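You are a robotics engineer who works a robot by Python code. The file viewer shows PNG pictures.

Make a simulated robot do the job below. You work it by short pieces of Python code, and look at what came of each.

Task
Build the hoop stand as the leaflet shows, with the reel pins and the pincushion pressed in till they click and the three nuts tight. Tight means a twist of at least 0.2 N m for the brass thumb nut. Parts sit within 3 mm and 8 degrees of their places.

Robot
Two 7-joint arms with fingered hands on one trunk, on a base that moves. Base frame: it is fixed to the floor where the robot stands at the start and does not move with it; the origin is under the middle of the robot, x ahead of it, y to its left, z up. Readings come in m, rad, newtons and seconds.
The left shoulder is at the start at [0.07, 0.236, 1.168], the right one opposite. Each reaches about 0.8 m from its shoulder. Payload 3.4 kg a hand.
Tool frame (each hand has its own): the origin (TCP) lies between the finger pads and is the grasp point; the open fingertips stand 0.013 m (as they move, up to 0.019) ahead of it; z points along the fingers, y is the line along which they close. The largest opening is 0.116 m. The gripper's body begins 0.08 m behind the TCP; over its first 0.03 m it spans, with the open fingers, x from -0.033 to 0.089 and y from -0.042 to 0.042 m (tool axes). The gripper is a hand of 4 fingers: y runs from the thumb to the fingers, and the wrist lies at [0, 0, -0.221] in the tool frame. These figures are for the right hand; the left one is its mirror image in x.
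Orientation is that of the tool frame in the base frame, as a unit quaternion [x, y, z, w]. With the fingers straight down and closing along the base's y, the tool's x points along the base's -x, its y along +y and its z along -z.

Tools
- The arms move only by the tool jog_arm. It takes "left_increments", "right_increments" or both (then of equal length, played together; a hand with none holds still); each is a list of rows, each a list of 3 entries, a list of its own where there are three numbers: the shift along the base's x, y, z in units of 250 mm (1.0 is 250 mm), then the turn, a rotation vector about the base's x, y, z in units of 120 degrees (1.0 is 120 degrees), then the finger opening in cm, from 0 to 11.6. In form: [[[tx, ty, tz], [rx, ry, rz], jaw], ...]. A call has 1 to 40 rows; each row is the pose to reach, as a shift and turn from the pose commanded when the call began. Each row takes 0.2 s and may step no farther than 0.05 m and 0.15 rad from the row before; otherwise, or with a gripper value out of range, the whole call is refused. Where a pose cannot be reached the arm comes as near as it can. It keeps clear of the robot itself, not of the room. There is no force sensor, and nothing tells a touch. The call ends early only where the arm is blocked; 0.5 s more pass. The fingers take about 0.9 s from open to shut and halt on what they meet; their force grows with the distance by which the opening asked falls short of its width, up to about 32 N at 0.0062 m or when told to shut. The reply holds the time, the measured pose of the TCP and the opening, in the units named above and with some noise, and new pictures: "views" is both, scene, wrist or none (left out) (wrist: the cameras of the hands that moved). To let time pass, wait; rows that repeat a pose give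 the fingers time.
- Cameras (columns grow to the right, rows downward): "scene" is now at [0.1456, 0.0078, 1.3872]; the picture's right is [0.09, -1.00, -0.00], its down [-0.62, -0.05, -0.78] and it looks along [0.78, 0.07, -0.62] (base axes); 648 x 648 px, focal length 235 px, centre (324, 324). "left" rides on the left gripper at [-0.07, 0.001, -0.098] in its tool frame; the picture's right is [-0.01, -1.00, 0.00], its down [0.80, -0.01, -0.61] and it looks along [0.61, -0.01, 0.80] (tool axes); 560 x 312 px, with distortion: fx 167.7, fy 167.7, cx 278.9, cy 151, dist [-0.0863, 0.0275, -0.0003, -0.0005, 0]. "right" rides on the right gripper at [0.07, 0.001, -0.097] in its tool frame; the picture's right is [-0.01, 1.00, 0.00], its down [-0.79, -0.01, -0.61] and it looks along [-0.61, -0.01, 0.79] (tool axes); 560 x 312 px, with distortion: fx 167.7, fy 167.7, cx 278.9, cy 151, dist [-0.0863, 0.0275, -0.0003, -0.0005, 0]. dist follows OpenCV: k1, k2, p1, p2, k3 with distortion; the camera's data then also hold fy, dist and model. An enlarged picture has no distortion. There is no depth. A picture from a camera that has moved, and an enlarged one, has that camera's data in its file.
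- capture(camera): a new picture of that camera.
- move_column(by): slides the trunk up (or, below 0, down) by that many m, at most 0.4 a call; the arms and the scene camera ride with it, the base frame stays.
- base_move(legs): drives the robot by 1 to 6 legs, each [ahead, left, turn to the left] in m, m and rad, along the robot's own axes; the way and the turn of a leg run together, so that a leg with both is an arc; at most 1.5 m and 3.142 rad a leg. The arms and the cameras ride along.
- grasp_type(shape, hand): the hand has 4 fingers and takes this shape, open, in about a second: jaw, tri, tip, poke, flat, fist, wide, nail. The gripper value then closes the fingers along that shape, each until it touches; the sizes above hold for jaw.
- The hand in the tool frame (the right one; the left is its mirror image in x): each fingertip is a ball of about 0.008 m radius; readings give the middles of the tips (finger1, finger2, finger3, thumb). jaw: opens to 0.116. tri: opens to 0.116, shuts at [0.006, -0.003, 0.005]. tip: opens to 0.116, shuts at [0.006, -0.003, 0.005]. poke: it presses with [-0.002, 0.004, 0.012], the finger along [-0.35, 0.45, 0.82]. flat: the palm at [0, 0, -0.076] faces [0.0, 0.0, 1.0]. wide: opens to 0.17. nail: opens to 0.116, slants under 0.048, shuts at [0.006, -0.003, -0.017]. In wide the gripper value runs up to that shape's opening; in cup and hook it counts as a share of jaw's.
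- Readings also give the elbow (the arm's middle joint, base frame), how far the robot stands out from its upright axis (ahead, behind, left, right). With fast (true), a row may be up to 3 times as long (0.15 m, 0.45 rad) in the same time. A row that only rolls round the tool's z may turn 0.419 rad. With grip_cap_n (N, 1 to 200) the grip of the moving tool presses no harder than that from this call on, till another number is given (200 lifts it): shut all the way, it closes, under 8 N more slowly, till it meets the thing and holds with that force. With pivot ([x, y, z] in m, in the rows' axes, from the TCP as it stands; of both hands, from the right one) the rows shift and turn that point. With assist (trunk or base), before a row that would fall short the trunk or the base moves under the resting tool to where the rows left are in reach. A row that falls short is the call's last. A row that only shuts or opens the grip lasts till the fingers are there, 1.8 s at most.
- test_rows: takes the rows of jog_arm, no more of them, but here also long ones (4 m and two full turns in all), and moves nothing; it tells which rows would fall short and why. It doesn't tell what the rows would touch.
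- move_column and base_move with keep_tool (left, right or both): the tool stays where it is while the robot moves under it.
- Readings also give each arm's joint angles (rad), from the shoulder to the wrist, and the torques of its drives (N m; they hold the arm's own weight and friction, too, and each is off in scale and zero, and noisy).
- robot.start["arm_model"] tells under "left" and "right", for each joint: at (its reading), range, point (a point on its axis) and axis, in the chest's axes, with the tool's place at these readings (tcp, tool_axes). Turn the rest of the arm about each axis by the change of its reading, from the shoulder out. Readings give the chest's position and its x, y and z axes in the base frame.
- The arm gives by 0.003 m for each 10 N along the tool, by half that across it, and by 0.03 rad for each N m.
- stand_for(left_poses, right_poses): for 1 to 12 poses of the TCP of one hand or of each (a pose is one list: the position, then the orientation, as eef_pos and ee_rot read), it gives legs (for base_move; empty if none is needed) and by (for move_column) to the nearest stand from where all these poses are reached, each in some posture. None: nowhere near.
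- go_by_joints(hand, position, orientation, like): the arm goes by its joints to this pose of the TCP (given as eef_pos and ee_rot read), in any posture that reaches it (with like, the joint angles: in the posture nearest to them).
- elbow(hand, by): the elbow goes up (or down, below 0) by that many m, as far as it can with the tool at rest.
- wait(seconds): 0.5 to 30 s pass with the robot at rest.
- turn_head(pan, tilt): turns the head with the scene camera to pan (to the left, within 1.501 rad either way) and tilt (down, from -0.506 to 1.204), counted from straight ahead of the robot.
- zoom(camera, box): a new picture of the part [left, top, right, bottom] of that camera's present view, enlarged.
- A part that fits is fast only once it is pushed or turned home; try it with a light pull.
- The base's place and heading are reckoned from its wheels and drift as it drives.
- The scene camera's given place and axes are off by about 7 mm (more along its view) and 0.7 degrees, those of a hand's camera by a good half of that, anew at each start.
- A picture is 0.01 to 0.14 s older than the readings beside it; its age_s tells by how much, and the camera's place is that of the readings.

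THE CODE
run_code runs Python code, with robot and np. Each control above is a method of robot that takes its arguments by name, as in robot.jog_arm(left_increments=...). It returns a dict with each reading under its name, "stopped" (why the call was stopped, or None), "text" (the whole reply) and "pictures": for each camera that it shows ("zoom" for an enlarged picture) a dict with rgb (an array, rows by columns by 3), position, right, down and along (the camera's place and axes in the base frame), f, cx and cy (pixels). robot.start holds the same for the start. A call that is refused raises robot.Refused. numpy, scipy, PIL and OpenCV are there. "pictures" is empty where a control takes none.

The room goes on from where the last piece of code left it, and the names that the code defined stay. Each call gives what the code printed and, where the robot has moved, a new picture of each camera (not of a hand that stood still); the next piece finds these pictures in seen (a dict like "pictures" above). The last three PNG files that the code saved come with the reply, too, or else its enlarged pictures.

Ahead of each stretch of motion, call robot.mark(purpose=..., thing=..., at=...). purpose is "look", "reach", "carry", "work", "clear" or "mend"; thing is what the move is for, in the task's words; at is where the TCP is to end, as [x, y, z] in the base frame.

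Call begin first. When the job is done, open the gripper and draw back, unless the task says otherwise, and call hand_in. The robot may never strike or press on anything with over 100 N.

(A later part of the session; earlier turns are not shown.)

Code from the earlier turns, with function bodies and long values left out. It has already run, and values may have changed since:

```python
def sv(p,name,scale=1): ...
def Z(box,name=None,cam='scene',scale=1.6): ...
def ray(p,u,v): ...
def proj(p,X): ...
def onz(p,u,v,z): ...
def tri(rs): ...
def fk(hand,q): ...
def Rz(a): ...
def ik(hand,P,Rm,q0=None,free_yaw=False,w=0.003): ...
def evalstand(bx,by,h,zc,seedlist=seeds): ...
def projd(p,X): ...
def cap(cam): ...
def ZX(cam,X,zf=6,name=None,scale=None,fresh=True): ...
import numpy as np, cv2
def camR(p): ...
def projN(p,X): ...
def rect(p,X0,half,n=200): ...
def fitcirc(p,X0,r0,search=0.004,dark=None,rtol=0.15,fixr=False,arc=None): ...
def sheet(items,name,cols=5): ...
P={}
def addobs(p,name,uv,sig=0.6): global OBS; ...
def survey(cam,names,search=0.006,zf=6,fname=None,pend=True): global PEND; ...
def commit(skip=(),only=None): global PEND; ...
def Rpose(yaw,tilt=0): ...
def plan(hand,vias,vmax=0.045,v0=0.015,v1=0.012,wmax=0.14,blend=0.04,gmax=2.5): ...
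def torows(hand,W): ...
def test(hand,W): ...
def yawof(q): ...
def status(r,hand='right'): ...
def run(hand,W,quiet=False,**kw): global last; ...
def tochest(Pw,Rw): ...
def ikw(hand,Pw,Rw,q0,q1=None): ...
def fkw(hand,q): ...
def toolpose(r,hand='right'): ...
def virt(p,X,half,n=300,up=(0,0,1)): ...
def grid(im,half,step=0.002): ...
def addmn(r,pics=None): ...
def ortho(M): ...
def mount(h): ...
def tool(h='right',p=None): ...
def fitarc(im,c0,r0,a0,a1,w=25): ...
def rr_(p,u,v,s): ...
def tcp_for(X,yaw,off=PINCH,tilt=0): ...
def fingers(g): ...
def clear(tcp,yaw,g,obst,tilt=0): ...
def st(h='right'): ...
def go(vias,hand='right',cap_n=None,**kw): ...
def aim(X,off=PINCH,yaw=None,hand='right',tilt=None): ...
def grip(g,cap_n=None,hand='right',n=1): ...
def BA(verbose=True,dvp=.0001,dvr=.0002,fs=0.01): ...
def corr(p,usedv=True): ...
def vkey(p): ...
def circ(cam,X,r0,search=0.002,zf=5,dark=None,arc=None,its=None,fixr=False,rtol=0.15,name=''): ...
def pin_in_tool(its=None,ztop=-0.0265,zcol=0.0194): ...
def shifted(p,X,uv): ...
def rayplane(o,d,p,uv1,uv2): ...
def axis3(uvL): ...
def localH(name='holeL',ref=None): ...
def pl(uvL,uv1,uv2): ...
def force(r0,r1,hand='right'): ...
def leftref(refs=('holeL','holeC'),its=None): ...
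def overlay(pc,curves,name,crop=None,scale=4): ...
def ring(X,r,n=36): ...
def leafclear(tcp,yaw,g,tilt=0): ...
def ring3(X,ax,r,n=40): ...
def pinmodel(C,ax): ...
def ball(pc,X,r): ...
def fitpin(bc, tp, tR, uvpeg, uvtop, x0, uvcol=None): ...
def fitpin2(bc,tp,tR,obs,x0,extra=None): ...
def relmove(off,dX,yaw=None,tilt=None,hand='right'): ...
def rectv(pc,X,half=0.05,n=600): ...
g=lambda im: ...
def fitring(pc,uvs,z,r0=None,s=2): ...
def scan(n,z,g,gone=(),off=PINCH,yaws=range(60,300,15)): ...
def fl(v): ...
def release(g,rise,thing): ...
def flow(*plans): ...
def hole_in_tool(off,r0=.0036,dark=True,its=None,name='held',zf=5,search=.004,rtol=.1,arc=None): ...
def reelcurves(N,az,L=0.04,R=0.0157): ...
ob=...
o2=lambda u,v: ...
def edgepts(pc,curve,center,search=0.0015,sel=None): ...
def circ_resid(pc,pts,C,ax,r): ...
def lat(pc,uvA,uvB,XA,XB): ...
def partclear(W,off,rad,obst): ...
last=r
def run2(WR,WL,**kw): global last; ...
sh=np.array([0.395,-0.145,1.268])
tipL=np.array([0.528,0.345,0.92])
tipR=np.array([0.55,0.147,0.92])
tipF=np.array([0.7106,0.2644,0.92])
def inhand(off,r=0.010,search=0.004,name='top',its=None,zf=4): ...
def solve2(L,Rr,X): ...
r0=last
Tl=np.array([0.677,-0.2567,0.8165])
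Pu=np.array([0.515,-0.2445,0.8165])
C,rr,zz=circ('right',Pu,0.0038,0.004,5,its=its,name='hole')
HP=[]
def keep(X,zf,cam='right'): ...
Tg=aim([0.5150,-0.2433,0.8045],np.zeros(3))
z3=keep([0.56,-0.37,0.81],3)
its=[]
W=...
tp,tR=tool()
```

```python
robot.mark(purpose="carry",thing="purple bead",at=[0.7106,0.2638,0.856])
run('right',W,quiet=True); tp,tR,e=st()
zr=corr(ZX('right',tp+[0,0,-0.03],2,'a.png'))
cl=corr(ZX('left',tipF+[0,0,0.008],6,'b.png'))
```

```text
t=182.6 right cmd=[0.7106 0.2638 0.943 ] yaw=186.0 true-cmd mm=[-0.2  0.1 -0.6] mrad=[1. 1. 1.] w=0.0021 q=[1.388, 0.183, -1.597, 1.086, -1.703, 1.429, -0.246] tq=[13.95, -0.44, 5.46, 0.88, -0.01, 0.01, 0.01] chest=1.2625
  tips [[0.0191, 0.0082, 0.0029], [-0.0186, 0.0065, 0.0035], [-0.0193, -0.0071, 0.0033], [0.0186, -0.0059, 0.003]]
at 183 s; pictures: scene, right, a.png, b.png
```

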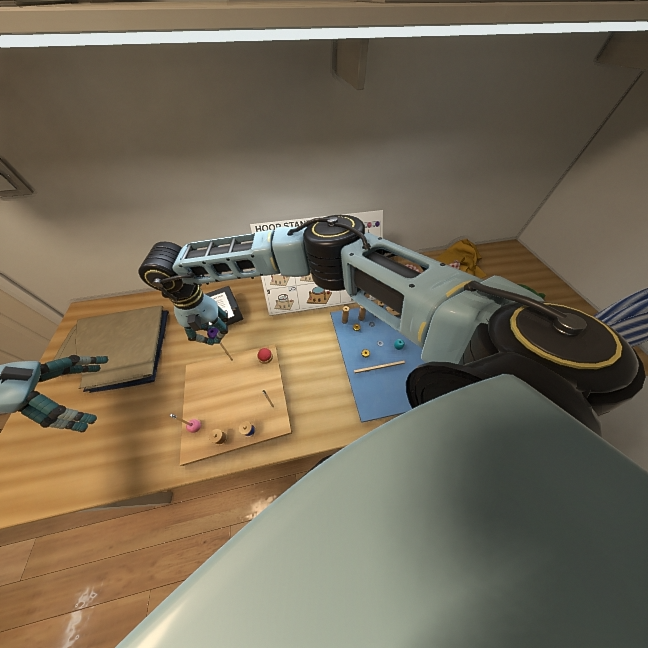

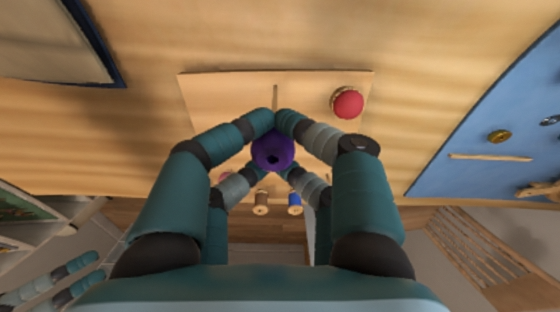

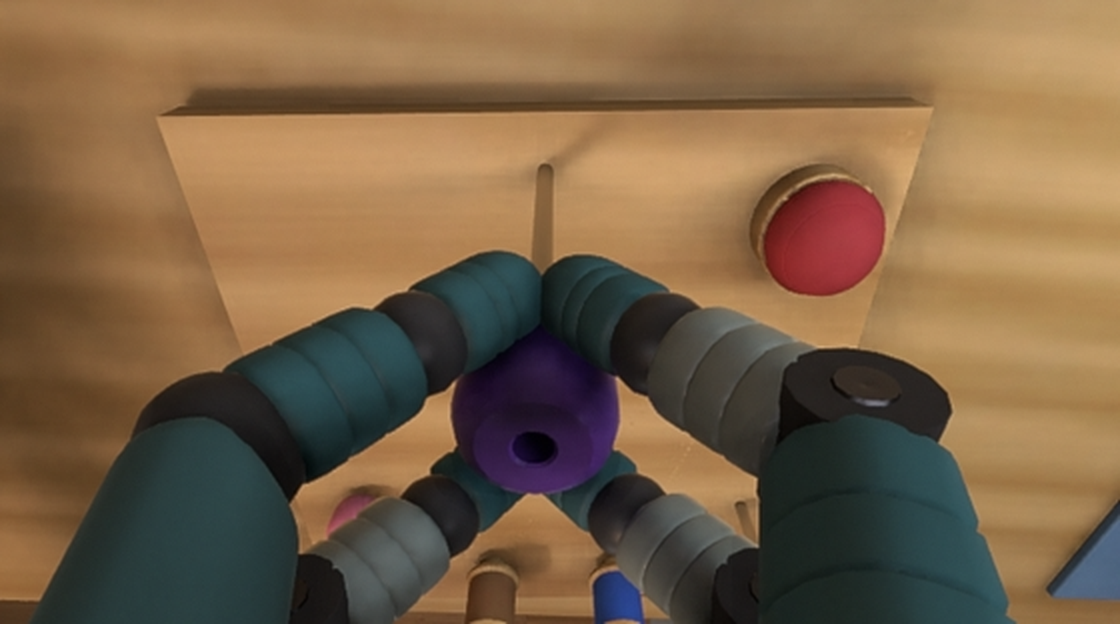

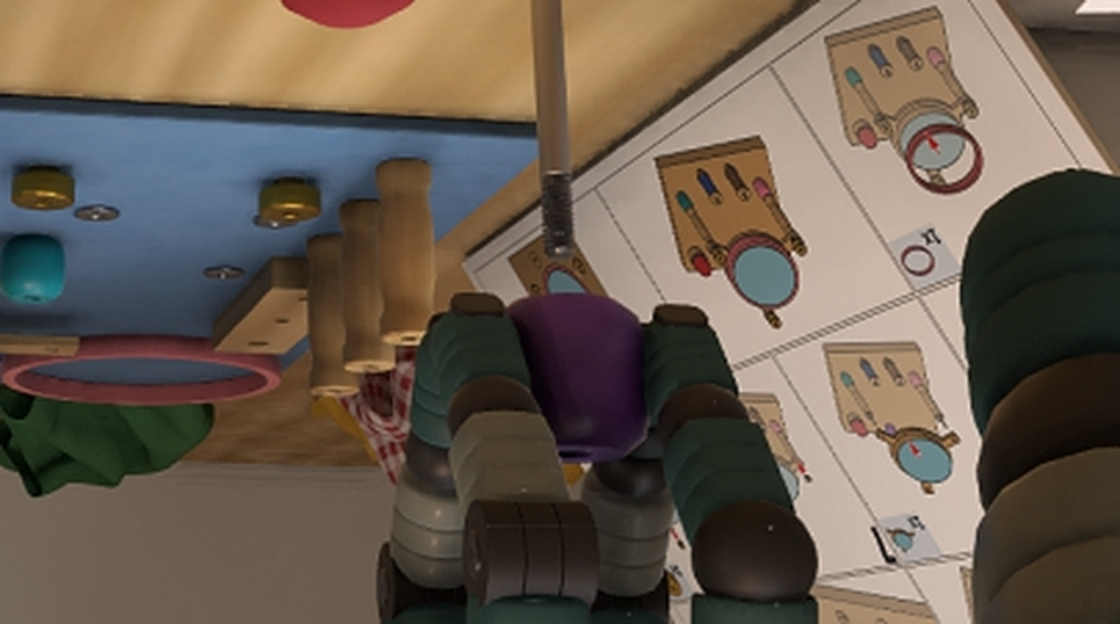

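```python
dxy=solve2([(568,305),(559,252)],[(535,448),(543,258)],tipF)
r0=last
go([dict(d=[*dxy,-0.007],blend=0.002),dict(d=[0,0,-0.014])],vmax=0.005,v0=0.005,v1=0.004)
print(force(r0,last)); tp,tR=tool()
zr=corr(ZX('right',tp+[0,0,-0.03],2,'a.png'))
cl=corr(ZX('left',tipF+[0,0,0.0],6,'b.png'))
```

```text
left 1.09 right -0.31 move [-1.03 -0.35] z 0.9286 0.9184
t=184.3 right cmd=[0.7096 0.2634 0.922 ] yaw=186.0 true-cmd mm=[ 1.3 -0.2 -1.3] mrad=[1. 0. 2.] w=0.0021 q=[1.354, 0.171, -1.614, 1.056, -1.721, 1.393, -0.257] tq=[12.64, -0.55, 4.87, 0.96, 0.07, 0.05, 0.08] chest=1.2625
  tips [[0.0191, 0.0082, 0.0029], [-0.0186, 0.0065, 0.0035], [-0.0193, -0.0071, 0.0033], [0.0186, -0.0059, 0.003]]
[-0.4 -0.1 -2.3]
at 184 s; pictures: scene, right, a.png, b.png
```

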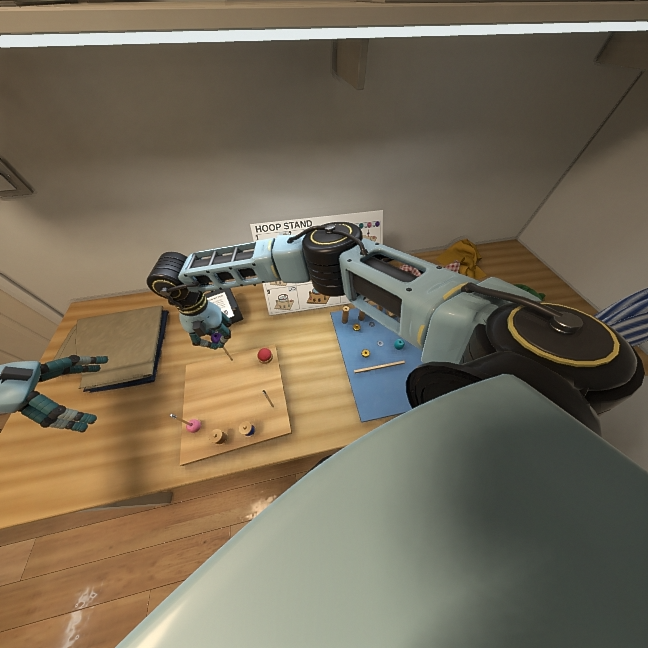

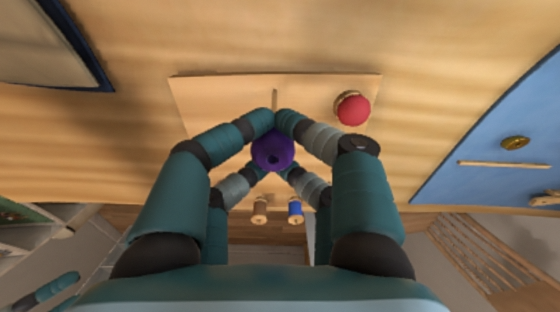

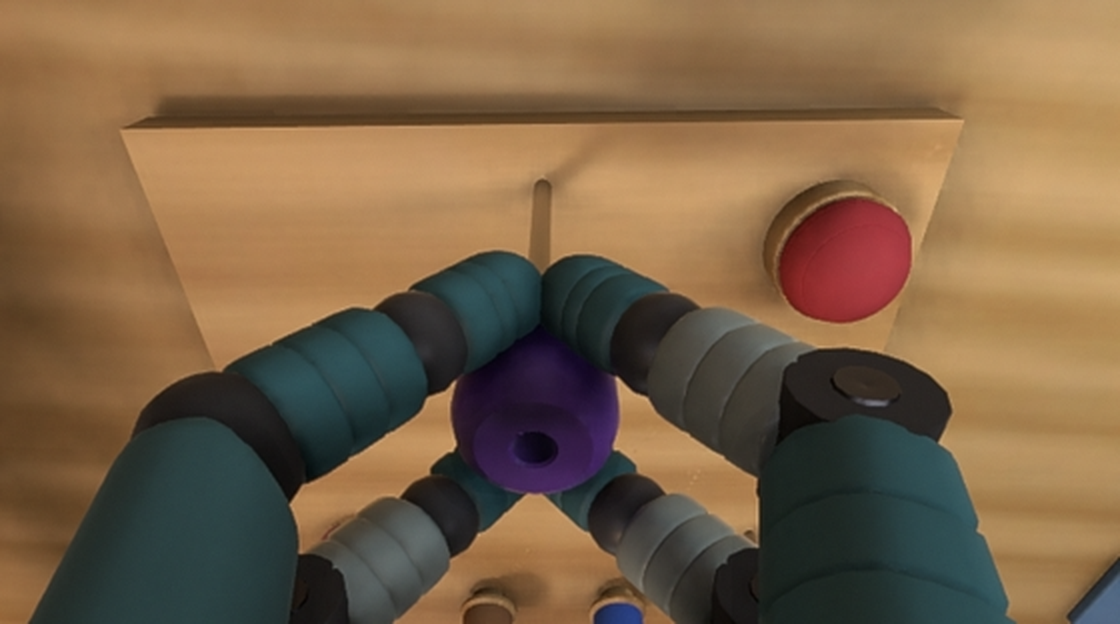

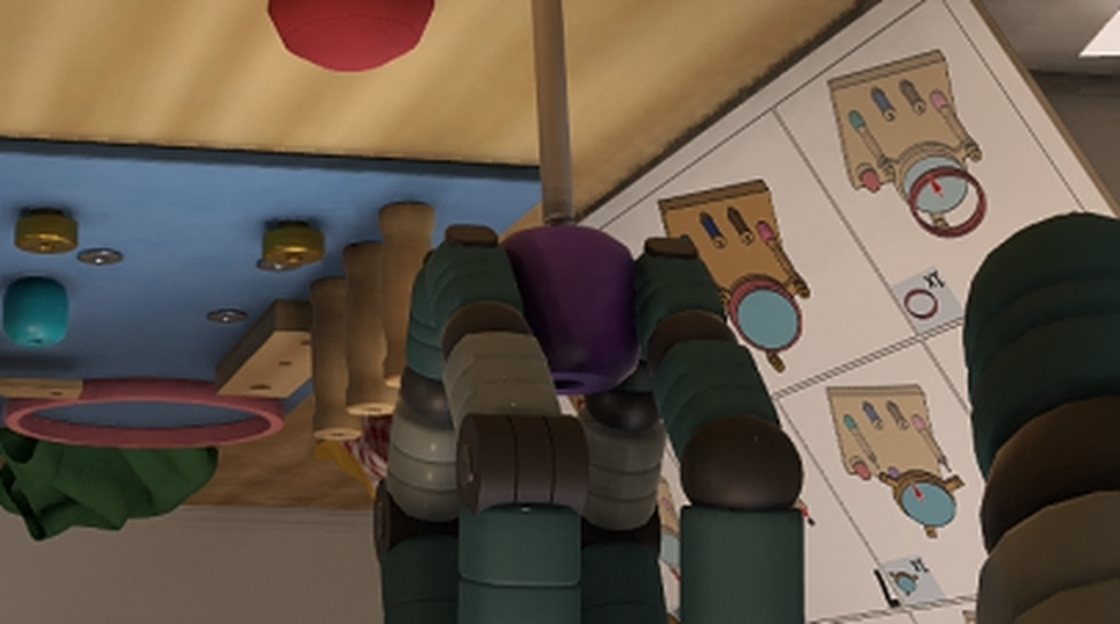

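```python
go([dict(d=[-0.0002,0,-0.065])],vmax=0.014,v0=0.008,v1=0.006)
print(force(r0,last))
robot.mark(purpose="clear",thing="purple bead",at=[0.7094,0.2634,0.95])
grip(2.2)
cl=corr(ZX('left',tipF+[0,0,-0.08],4,'b.png'))
W=plan('right',[dict(d=[0,0,0.105],blend=0.025),dict(p=[0.685,-0.05,0.95],g=2.8,blend=0.08),dict(p=Tl+[0,0.02,0.075],blend=0.03),dict(p=Tl+[0,0,0.03])],v0=0.01)
print(len(W),[min(clear(w[:3],w[3],w[5]/100,ob,w[4]).values()) for w in W]); test('right',W)
robot.mark(purpose="reach",thing="teal bead",at=[0.677,-0.2567,0.8045])
run('right',W,quiet=True); tp,tR,e=st()
its=[]
C,rr,zz=circ('right',Tl,0.0038,0.004,5,its=its,name='hole')
sheet(its,'a.png')
```

```text
t=186.0 right cmd=[0.7094 0.2634 0.857 ] yaw=186.0 true-cmd mm=[ 0.8  0.1 -0.5] mrad=[1. 3. 1.] w=0.0021 q=[1.246, 0.096, -1.655, 0.892, -1.758, 1.278, -0.323] tq=[11.54, -2.07, 3.8, 0.81, 0.25, 0.29, 0.07] chest=1.2625
  tips [[0.0191, 0.0082, 0.0029], [-0.0188, 0.0049, 0.0034], [-0.0193, -0.0071, 0.0033], [0.0186, -0.0059, 0.003]]
[-1.7 -0.7 -4.2]
t=187.2 right cmd=[0.7094 0.2634 0.857 ] yaw=186.0 true-cmd mm=[ 0.9 -0.3  0. ] mrad=[1. 3. 3.] w=0.0237 q=[1.246, 0.096, -1.656, 0.892, -1.758, 1.278, -0.321] tq=[13.67, -0.75, 4.69, 1.04, -0.03, -0.04, 0.01] chest=1.2625
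  tips [[0.0191, 0.0193, 0.0049], [-0.0189, 0.0189, 0.005], [-0.0184, -0.0185, 0.0043], [0.0181, -0.0202, 0.0039]]
18 [13.4, 13.4, 13.6, 28.5, 43.3, 78.1, 106.5, 114.0, 134.4, 129.9, 112.1, 104.7, 100.5, 100.2, 95.3, 95.9, 94.7, 94.7]
every row is in reach
right fingertips at the last pose, as now bent (base frame): [[0.698, -0.274, 0.842], [0.66, -0.278, 0.841], [0.656, -0.24, 0.842], [0.693, -0.235, 0.842]]
t=192.0 right cmd=[ 0.677  -0.2567  0.8465] yaw=186.0 true-cmd mm=[2.2 0.8 0.6] mrad=[2. 1. 1.] w=0.028 q=[1.136, 1.803, -1.873, 2.004, -1.817, 0.873, -0.887] tq=[1.99, 4.28, 4.91, 0.73, -0.07, 0.01, 0.04] chest=1.2615
  tips [[0.0189, 0.0221, 0.0046], [-0.018, 0.0221, 0.005], [-0.0185, -0.0218, 0.0037], [0.0177, -0.0224, 0.0053]]
hole [ 0.6784 -0.2549  0.8165] r 3.71 [0.06 0.9 ]
at 192 s; pictures: scene, right, b.png, a.png
```

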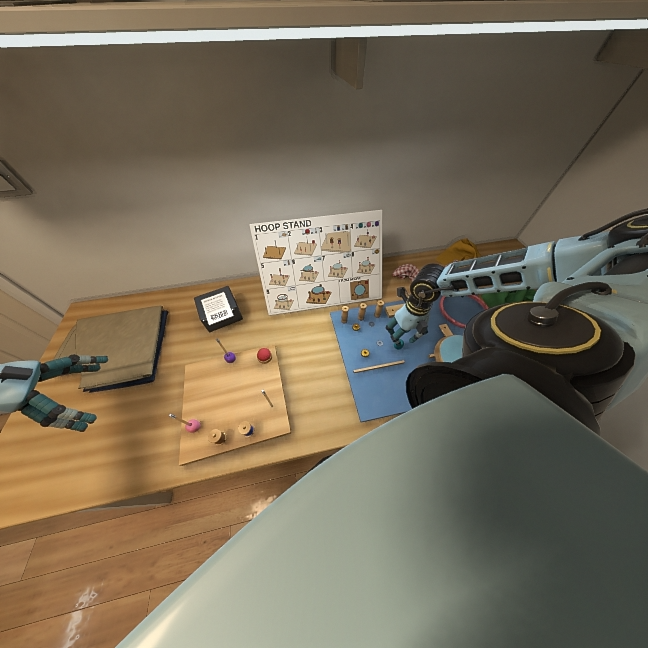

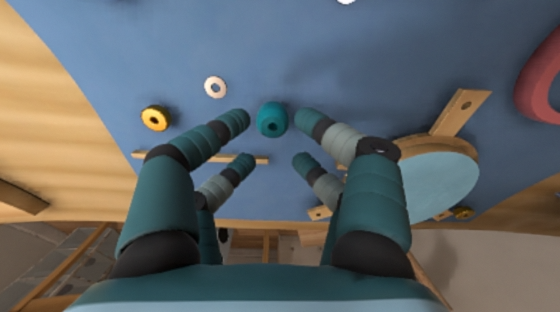

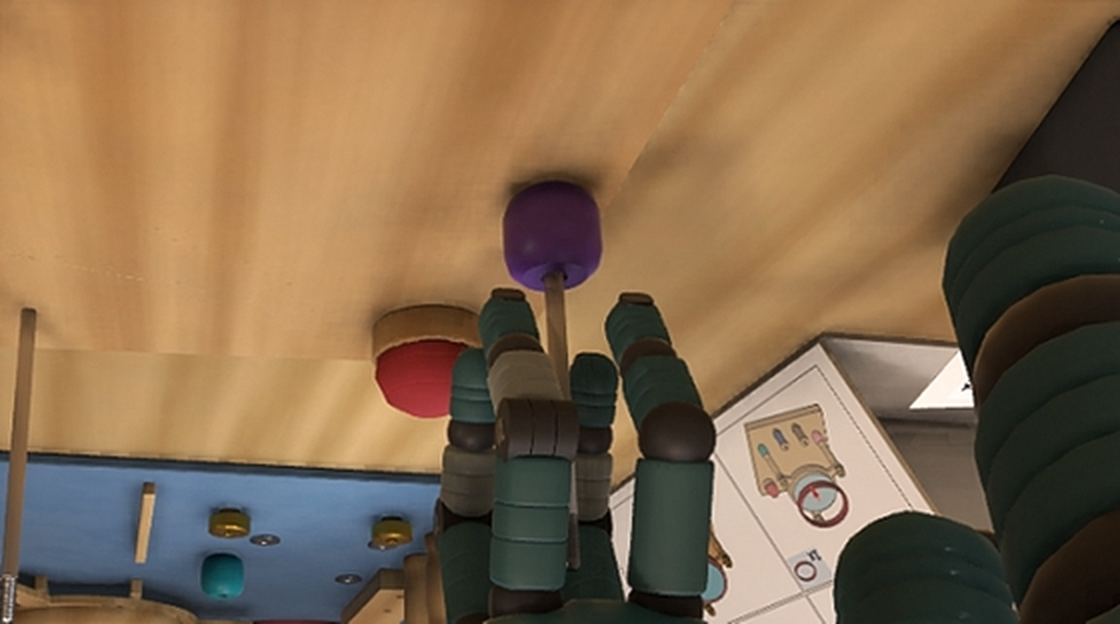

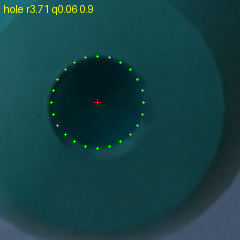

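```python
z1=keep([0.712,-0.43,0.805],5); z2=keep([0.598,-0.437,0.82],3); z3=keep([0.53,-0.335,0.805],6)
go([dict(p=[0.6773,-0.2556,0.8043],g=2.4)],v0=0.012,v1=0.008)
z4=keep([0.712,-0.43,0.805],5); z5=keep([0.668,-0.146,0.80],6); sv(z5,'c.png',2)
grip(0.0,cap_n=5)
its=[]; C,rr=inhand([0,0,-0.012],its=its)
assert np.linalg.norm(C[:2]-tool()[0][:2])<0.003
W=plan('right',[dict(d=[0.0,0.002,0.05],blend=0.03),dict(p=[0.61,0.02,0.955],blend=0.06),dict(p=[0.555,0.135,0.966],blend=0.015),dict(p=[0.550,0.1465,0.941])],vmax=0.042,v0=0.008,v1=0.007)
print(len(W),[min(clear(w[:3],w[3],w[5]/100,ob,w[4]).values()) for w in W],partclear(W,[0,0,0.017],0.014,ob)); test('right',W)
robot.mark(purpose="carry",thing="teal bead",at=[0.55,0.1465,0.856])
run('right',W,quiet=True); tp,tR,e=st()
zr=corr(ZX('right',tp+[0,0,-0.03],2,'a.png'))
cl=corr(ZX('left',tipR+[0,0,0.008],6,'b.png'))
```

```text
t=193.1 right cmd=[ 0.6773 -0.2556  0.8043] yaw=186.0 true-cmd mm=[ 1.1  0.8 -0.1] mrad=[0. 2. 1.] w=0.0224 q=[1.077, 1.681, -1.936, 1.895, -1.852, 0.747, -0.833] tq=[2.97, 4.01, 4.1, 0.49, -0.04, -0.11, 0.08] chest=1.2615
  tips [[0.0189, 0.0198, 0.0057], [-0.0186, 0.0198, 0.0048], [-0.0185, -0.019, 0.0061], [0.019, -0.0204, 0.0051]]
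t=194.6 right cmd=[ 0.6773 -0.2556  0.8043] yaw=186.0 true-cmd mm=[ 1.1  0.7 -0.1] mrad=[0. 2. 1.] w=0.0023 q=[1.077, 1.681, -1.936, 1.895, -1.854, 0.747, -0.831] tq=[2.97, 4.08, 4.34, 0.35, -0.02, -0.04, 0.04] chest=1.2615
  tips [[0.0193, 0.0071, 0.0043], [-0.0188, 0.0082, 0.0032], [-0.0194, -0.007, 0.004], [0.0185, -0.0073, 0.004]]
top on plane [ -1.2  -0.1 -12. ] r 10.21 by size [  0.3  -0.  -13.7] [0.06 0.89]
16 [93.4, 93.5, 96.3, 105.6, 112.9, 124.5, 135.4, 154.4, 141.3, 112.8, 83.6, 55.5, 37.7, 30.7, 20.1, 14.6] [109, 109, 111, 120, 126, 136, 147, 165, 164, 127, 90, 56, 34, 26, 13, 4]
every row is in reach
right fingertips at the last pose, as now bent (base frame): [[0.57, 0.142, 0.937], [0.532, 0.137, 0.938], [0.531, 0.151, 0.937], [0.568, 0.155, 0.937]]
t=198.5 right cmd=[0.55   0.1465 0.941 ] yaw=186.0 true-cmd mm=[-1.2  2.3  0.3] mrad=[-1. -0.  1.] w=0.0023 q=[1.356, 0.564, -1.682, 2.073, -1.843, 1.461, 0.377] tq=[9.47, -0.76, 5.65, 1.31, -0.06, -0.07, 0.03] chest=1.2609
  tips [[0.019, 0.005, 0.0029], [-0.0188, 0.0082, 0.0032], [-0.0186, -0.0066, 0.0047], [0.0183, -0.0059, 0.0035]]
at 198 s; pictures: scene, right, c.png, a.png, b.png
```

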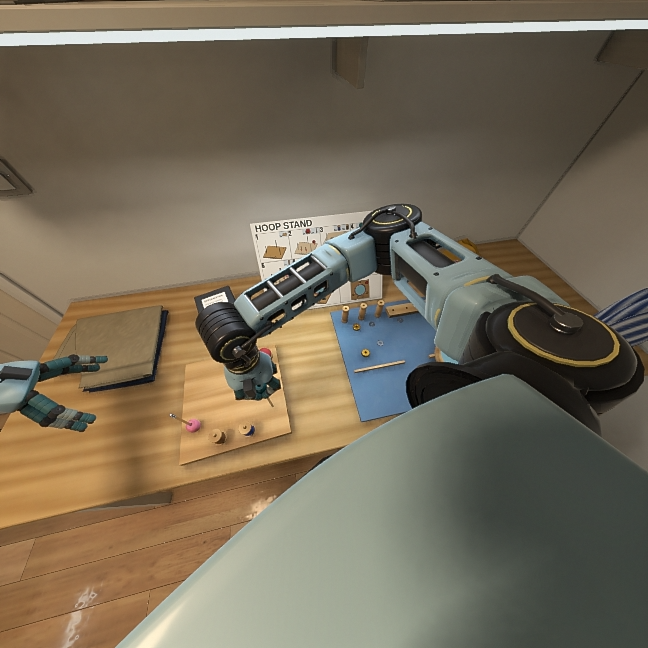

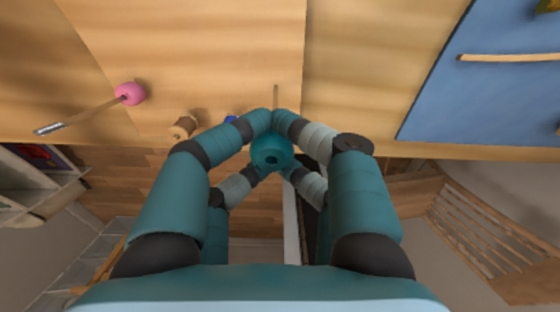

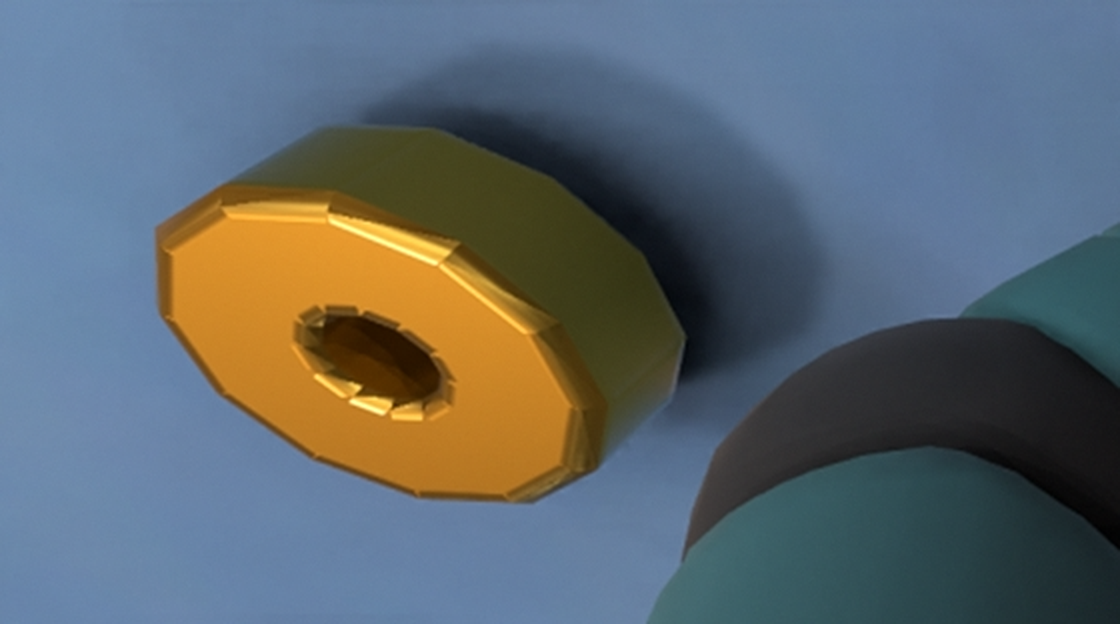

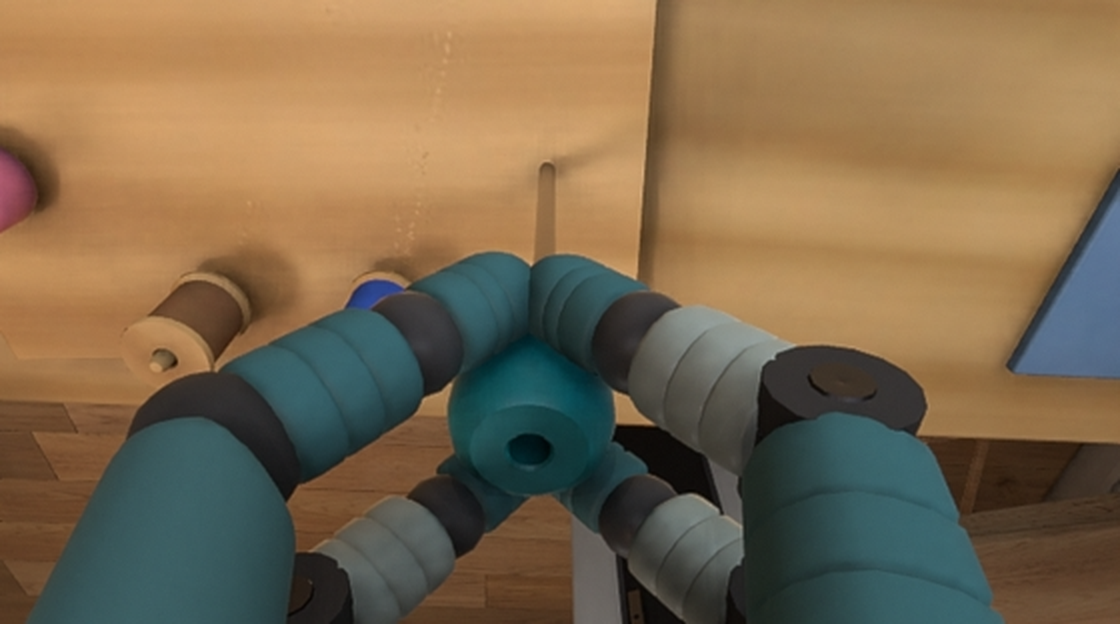

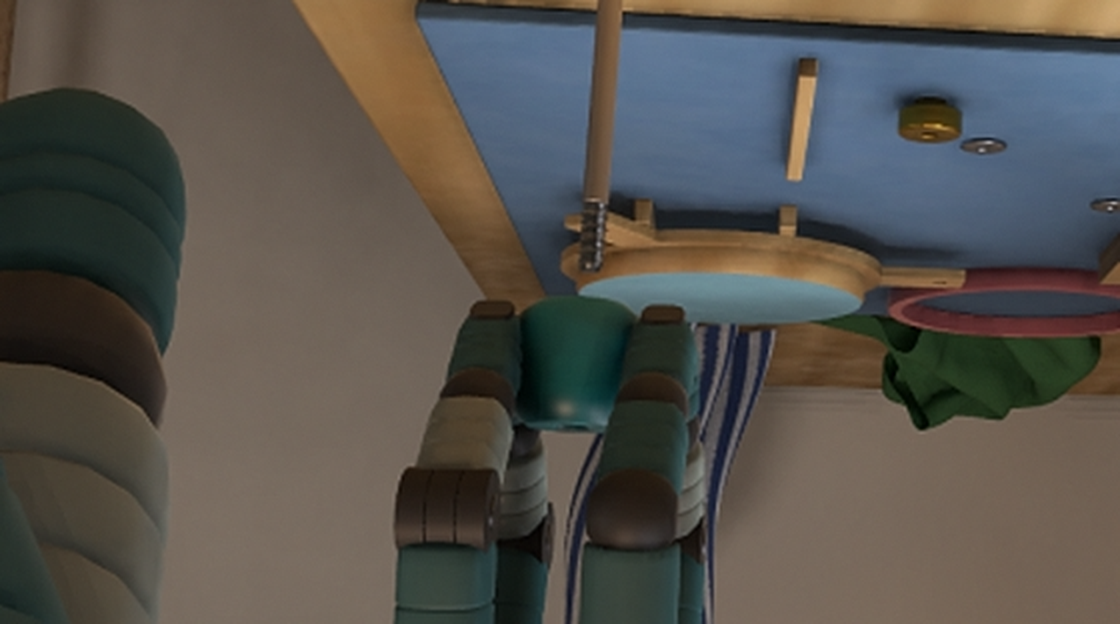

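```python
dxy=solve2([(581.5,308),(591,267)],[(530,449),(544.5,253)],tipR)
r0=last
go([dict(d=[*(dxy*0.8),-0.005],blend=0.002),dict(d=[0,0,-0.014])],vmax=0.005,v0=0.005,v1=0.004)
print(force(r0,last)); tp,tR=tool()
zr=corr(ZX('right',tp+[0,0,-0.03],2,'a.png'))
cl=corr(ZX('left',tipR+[0,0,0.0],6,'b.png'))
```

```text
left -1.44 right -1.65 move [ 1.39 -1.55] z 0.9295 0.9199
t=200.5 right cmd=[0.5511 0.1453 0.922 ] yaw=186.0 true-cmd mm=[-0.7 -0.8  0. ] mrad=[1. 0. 1.] w=0.0023 q=[1.323, 0.567, -1.714, 2.053, -1.89, 1.426, 0.367] tq=[9.36, 0.04, 5.78, 1.8, -0.04, 0.0, 0.0] chest=1.2609
  tips [[0.019, 0.005, 0.0029], [-0.0188, 0.0082, 0.0032], [-0.0186, -0.0066, 0.0047], [0.0183, -0.0059, 0.0035]]
[-0.1 -0.5  0.9]
at 201 s; pictures: scene, right, a.png, b.png
```

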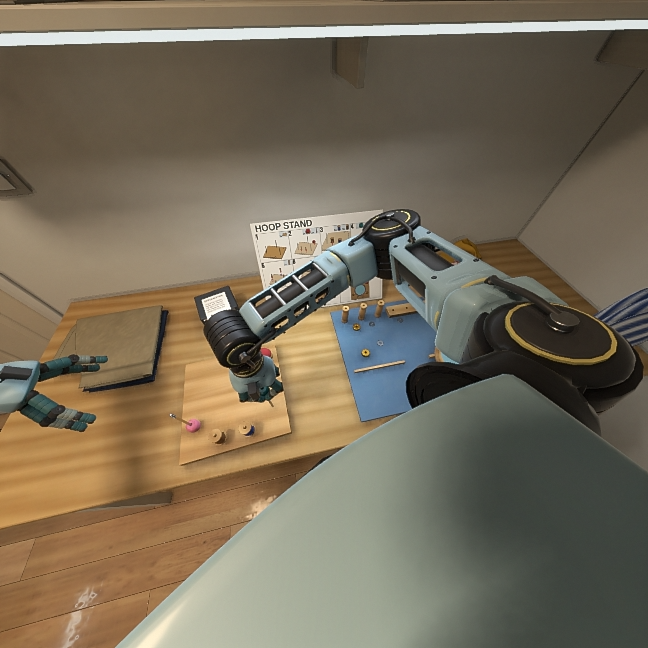

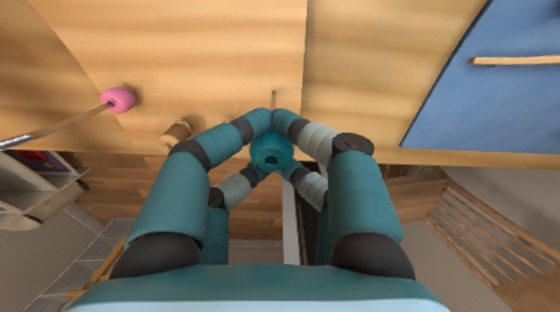

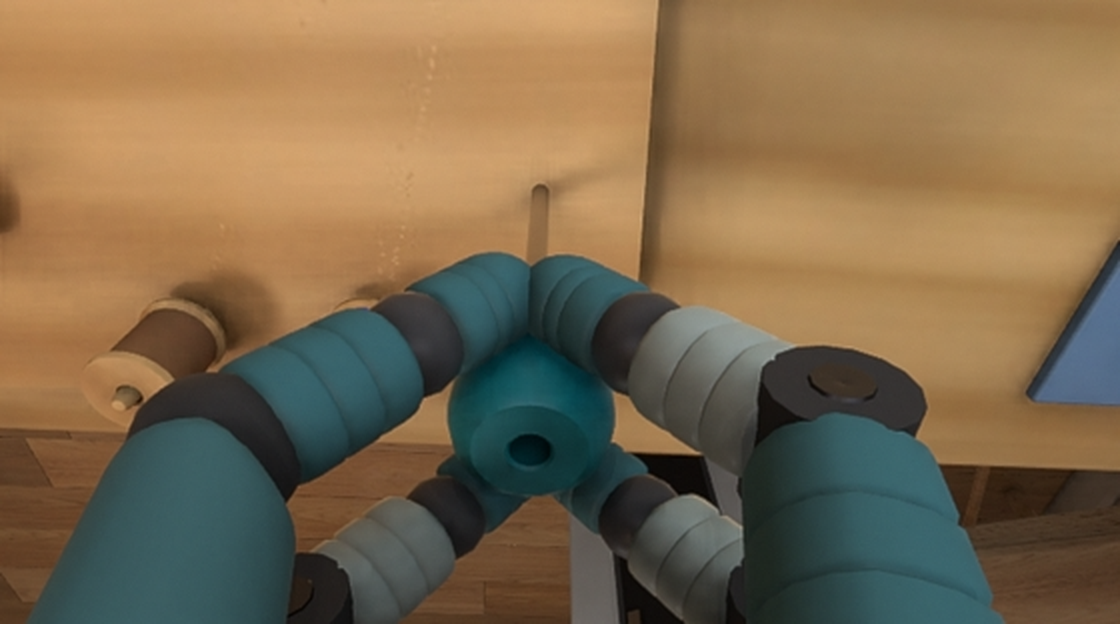

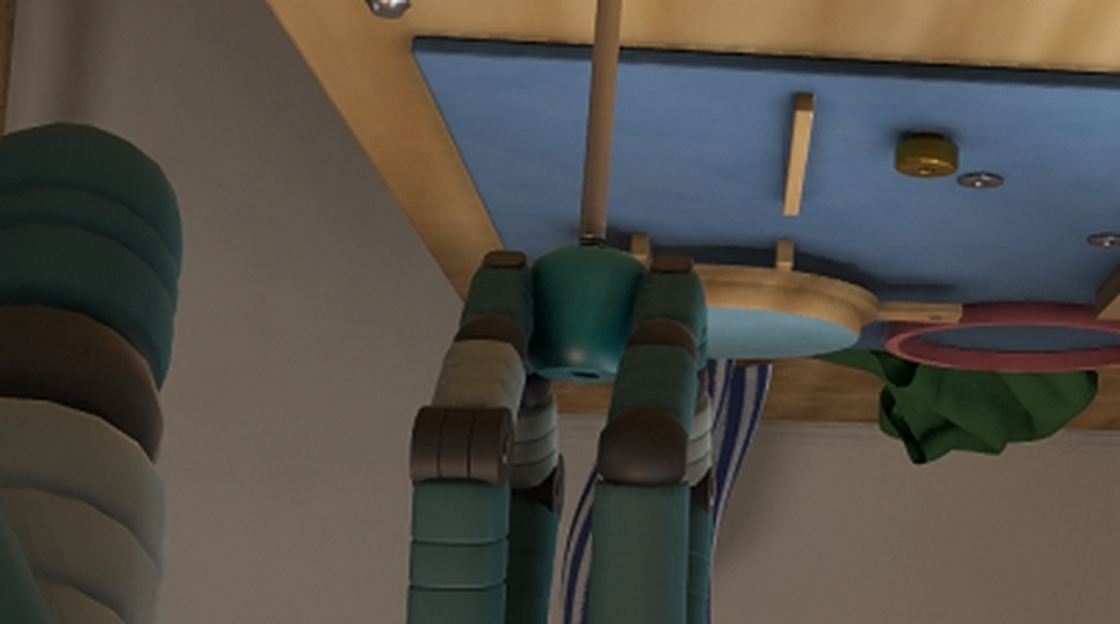

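```python
go([dict(d=[-0.0002,0.0003,-0.065])],vmax=0.014,v0=0.008,v1=0.006)
print(force(r0,last))
robot.mark(purpose="clear",thing="teal bead",at=[0.551,0.1456,0.95])
grip(2.2)
cl=corr(ZX('left',tipR+[0,0,-0.08],4,'b.png'))
spl=corr(ZX('left',P['sp1']+[0,0,-0.035],6,'a.png'))
sps=corr(ZX('scene',P['sp2']+[0,0,-0.035],6,'c.png'))
```

```text
t=202.2 right cmd=[0.5509 0.1456 0.857 ] yaw=186.0 true-cmd mm=[ 1.2 -0.1  1.3] mrad=[0. 2. 1.] w=0.0026 q=[1.215, 0.529, -1.794, 1.936, -2.018, 1.318, 0.339] tq=[9.2, -0.12, 5.13, 1.58, -0.16, 0.13, 0.05] chest=1.2609
  tips [[0.019, 0.005, 0.0029], [-0.0187, 0.0069, 0.003], [-0.019, -0.0057, 0.0029], [0.0183, -0.0059, 0.0035]]
[ 0.4 -0.8 -0.3]
t=203.2 right cmd=[0.5509 0.1456 0.857 ] yaw=186.0 true-cmd mm=[ 0.1 -0.5 -1. ] mrad=[-2.  1.  2.] w=0.0238 q=[1.213, 0.527, -1.796, 1.936, -2.021, 1.318, 0.342] tq=[9.47, -0.75, 5.7, 2.29, -0.02, -0.05, 0.03] chest=1.2609
  tips [[0.0191, 0.0205, 0.0054], [-0.0188, 0.0191, 0.0047], [-0.0186, -0.0196, 0.0053], [0.019, -0.0198, 0.0036]]
at 203 s; pictures: scene, right, b.png, a.png, c.png
```

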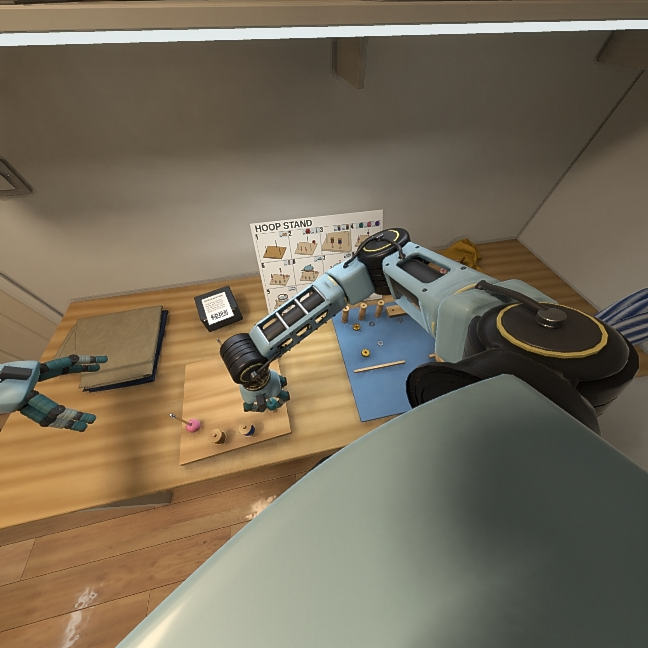

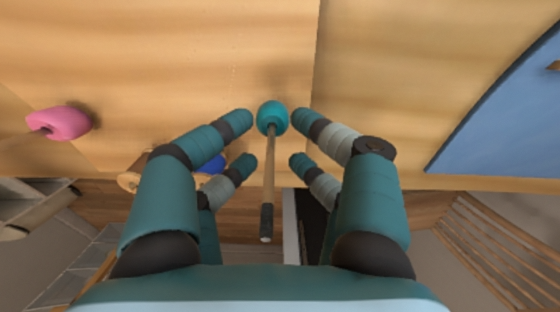

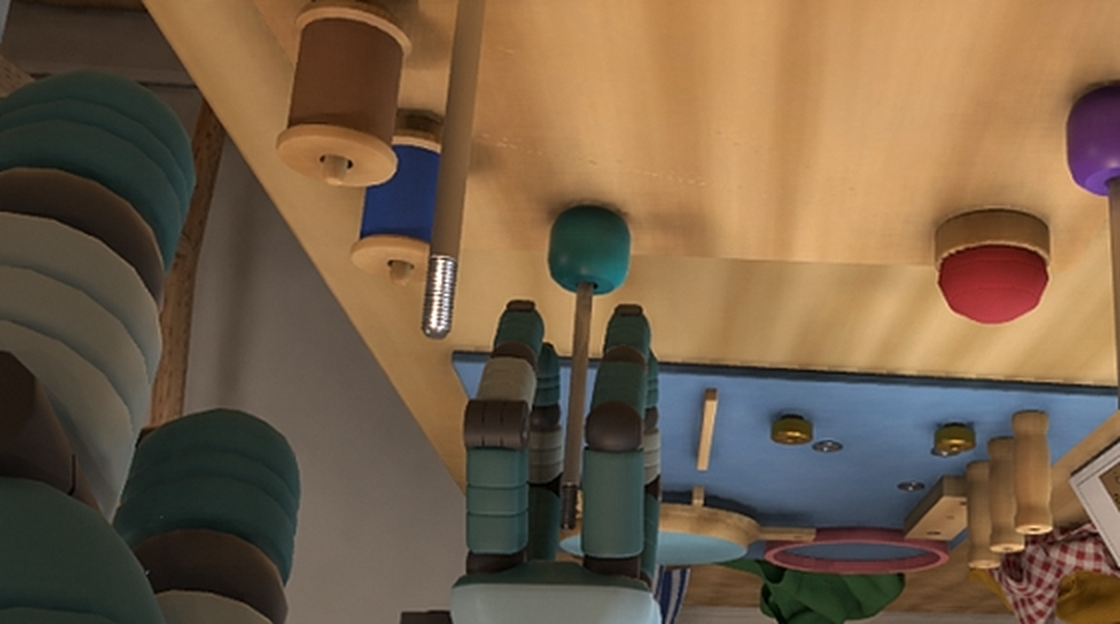

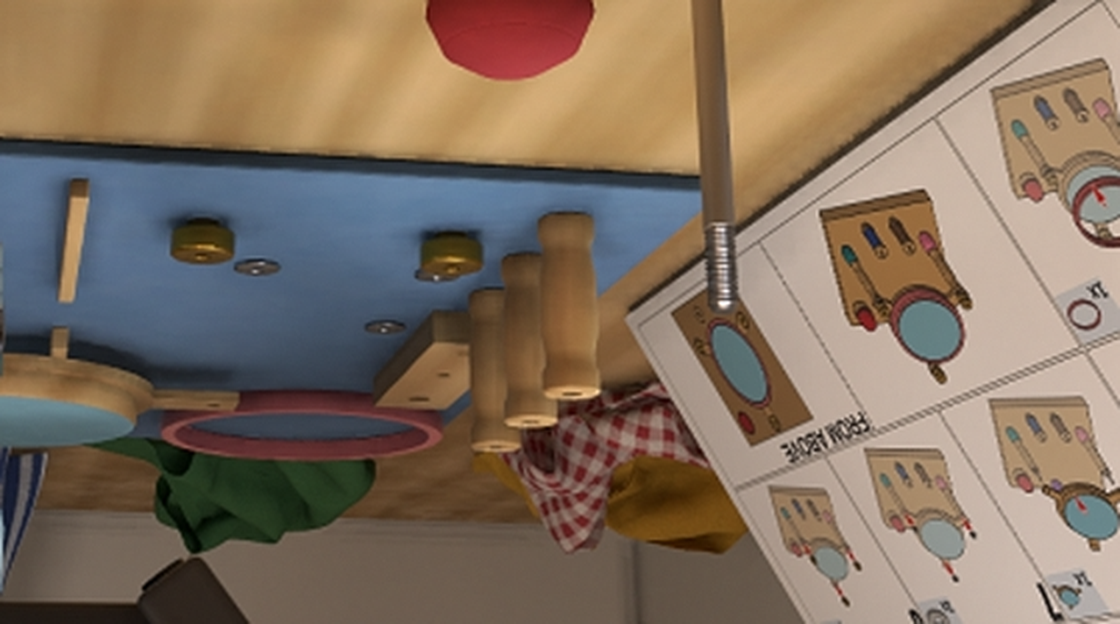

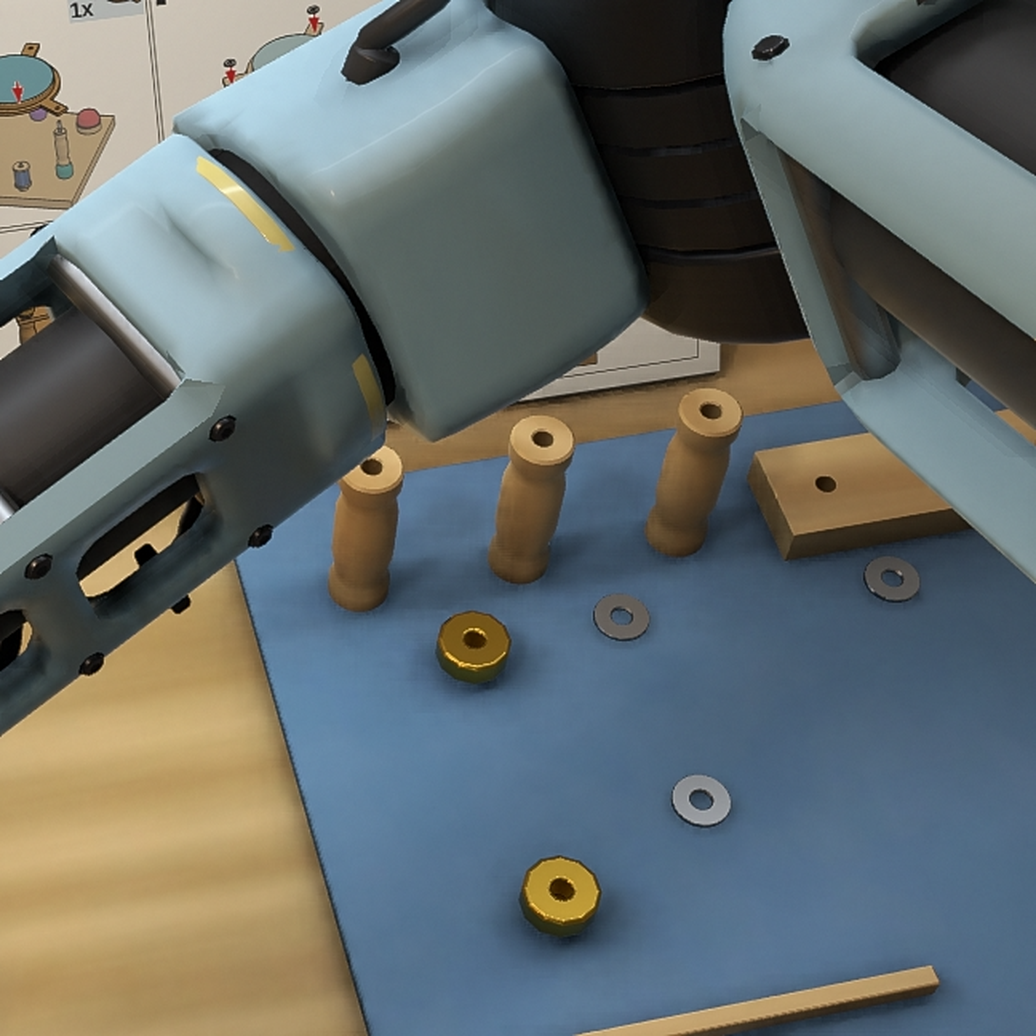

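```python
PN=np.array([0.0182,0,0.0045])
S1=P['sp1'].copy()
pre=tcp_for(S1+[0,0,0.020],186,PN); print(pre)
W=plan('right',[dict(d=[0,0,0.10],blend=0.025),dict(p=[0.74,-0.07,0.945],g=3.0,blend=0.05),dict(p=pre+[0,0,0.03],blend=0.02),dict(p=pre)],v0=0.01)
print(len(W),[min(clear(w[:3],w[3],w[5]/100,ob,w[4]).values()) for w in W]); test('right',W)
robot.mark(purpose="reach",thing="wooden spacer",at=tcp_for(S1-[0,0,0.013],186,PN).round(4).tolist())
run('right',W,quiet=True); tp,tR,e=st()
its=[]
C,rr,zA=circ('right',S1,0.0038,0.004,5,its=its,name='hole')
C2,rr2,zz=circ('right',C,0.0105,0.002,5,its=its,name='top')
sheet(its,'a.png')
z2=corr(ZX('right',P['sp2']+[0,0,-0.03],3.5,'b.png'))
cl=corr(ZX('left',S1,6,'c.png'))
```

```text
[ 0.7864 -0.1099  0.8824]
14 [13.3, 13.3, 13.4, 22.1, 37.8, 74.5, 113.0, 142.0, 107.9, 79.9, 59.5, 44.6, 27.1, 13.3]
every row is in reach
right fingertips at the last pose, as now bent (base frame): [[0.808, -0.128, 0.877], [0.77, -0.131, 0.877], [0.766, -0.092, 0.877], [0.803, -0.088, 0.878]]
t=207.5 right cmd=[ 0.7864 -0.1099  0.8824] yaw=186.0 true-cmd mm=[ 0.   1.2 -0.5] mrad=[2. 4. 1.] w=0.0284 q=[1.285, 1.295, -1.726, 1.702, -1.712, 1.152, -0.716] tq=[8.38, 1.65, 6.03, 0.15, -0.03, 0.01, 0.06] chest=1.2634
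  tips [[0.0191, 0.0237, 0.0057], [-0.0189, 0.0224, 0.0051], [-0.0194, -0.0229, 0.0048], [0.0184, -0.0232, 0.0056]]
hole [ 0.8044 -0.1075  0.8579] r 3.81 [0.06 0.94]
top [ 0.8046 -0.1078  0.8579] r 10.95 [0.05 0.92]
at 207 s; pictures: scene, right, a.png, b.png, c.png
```

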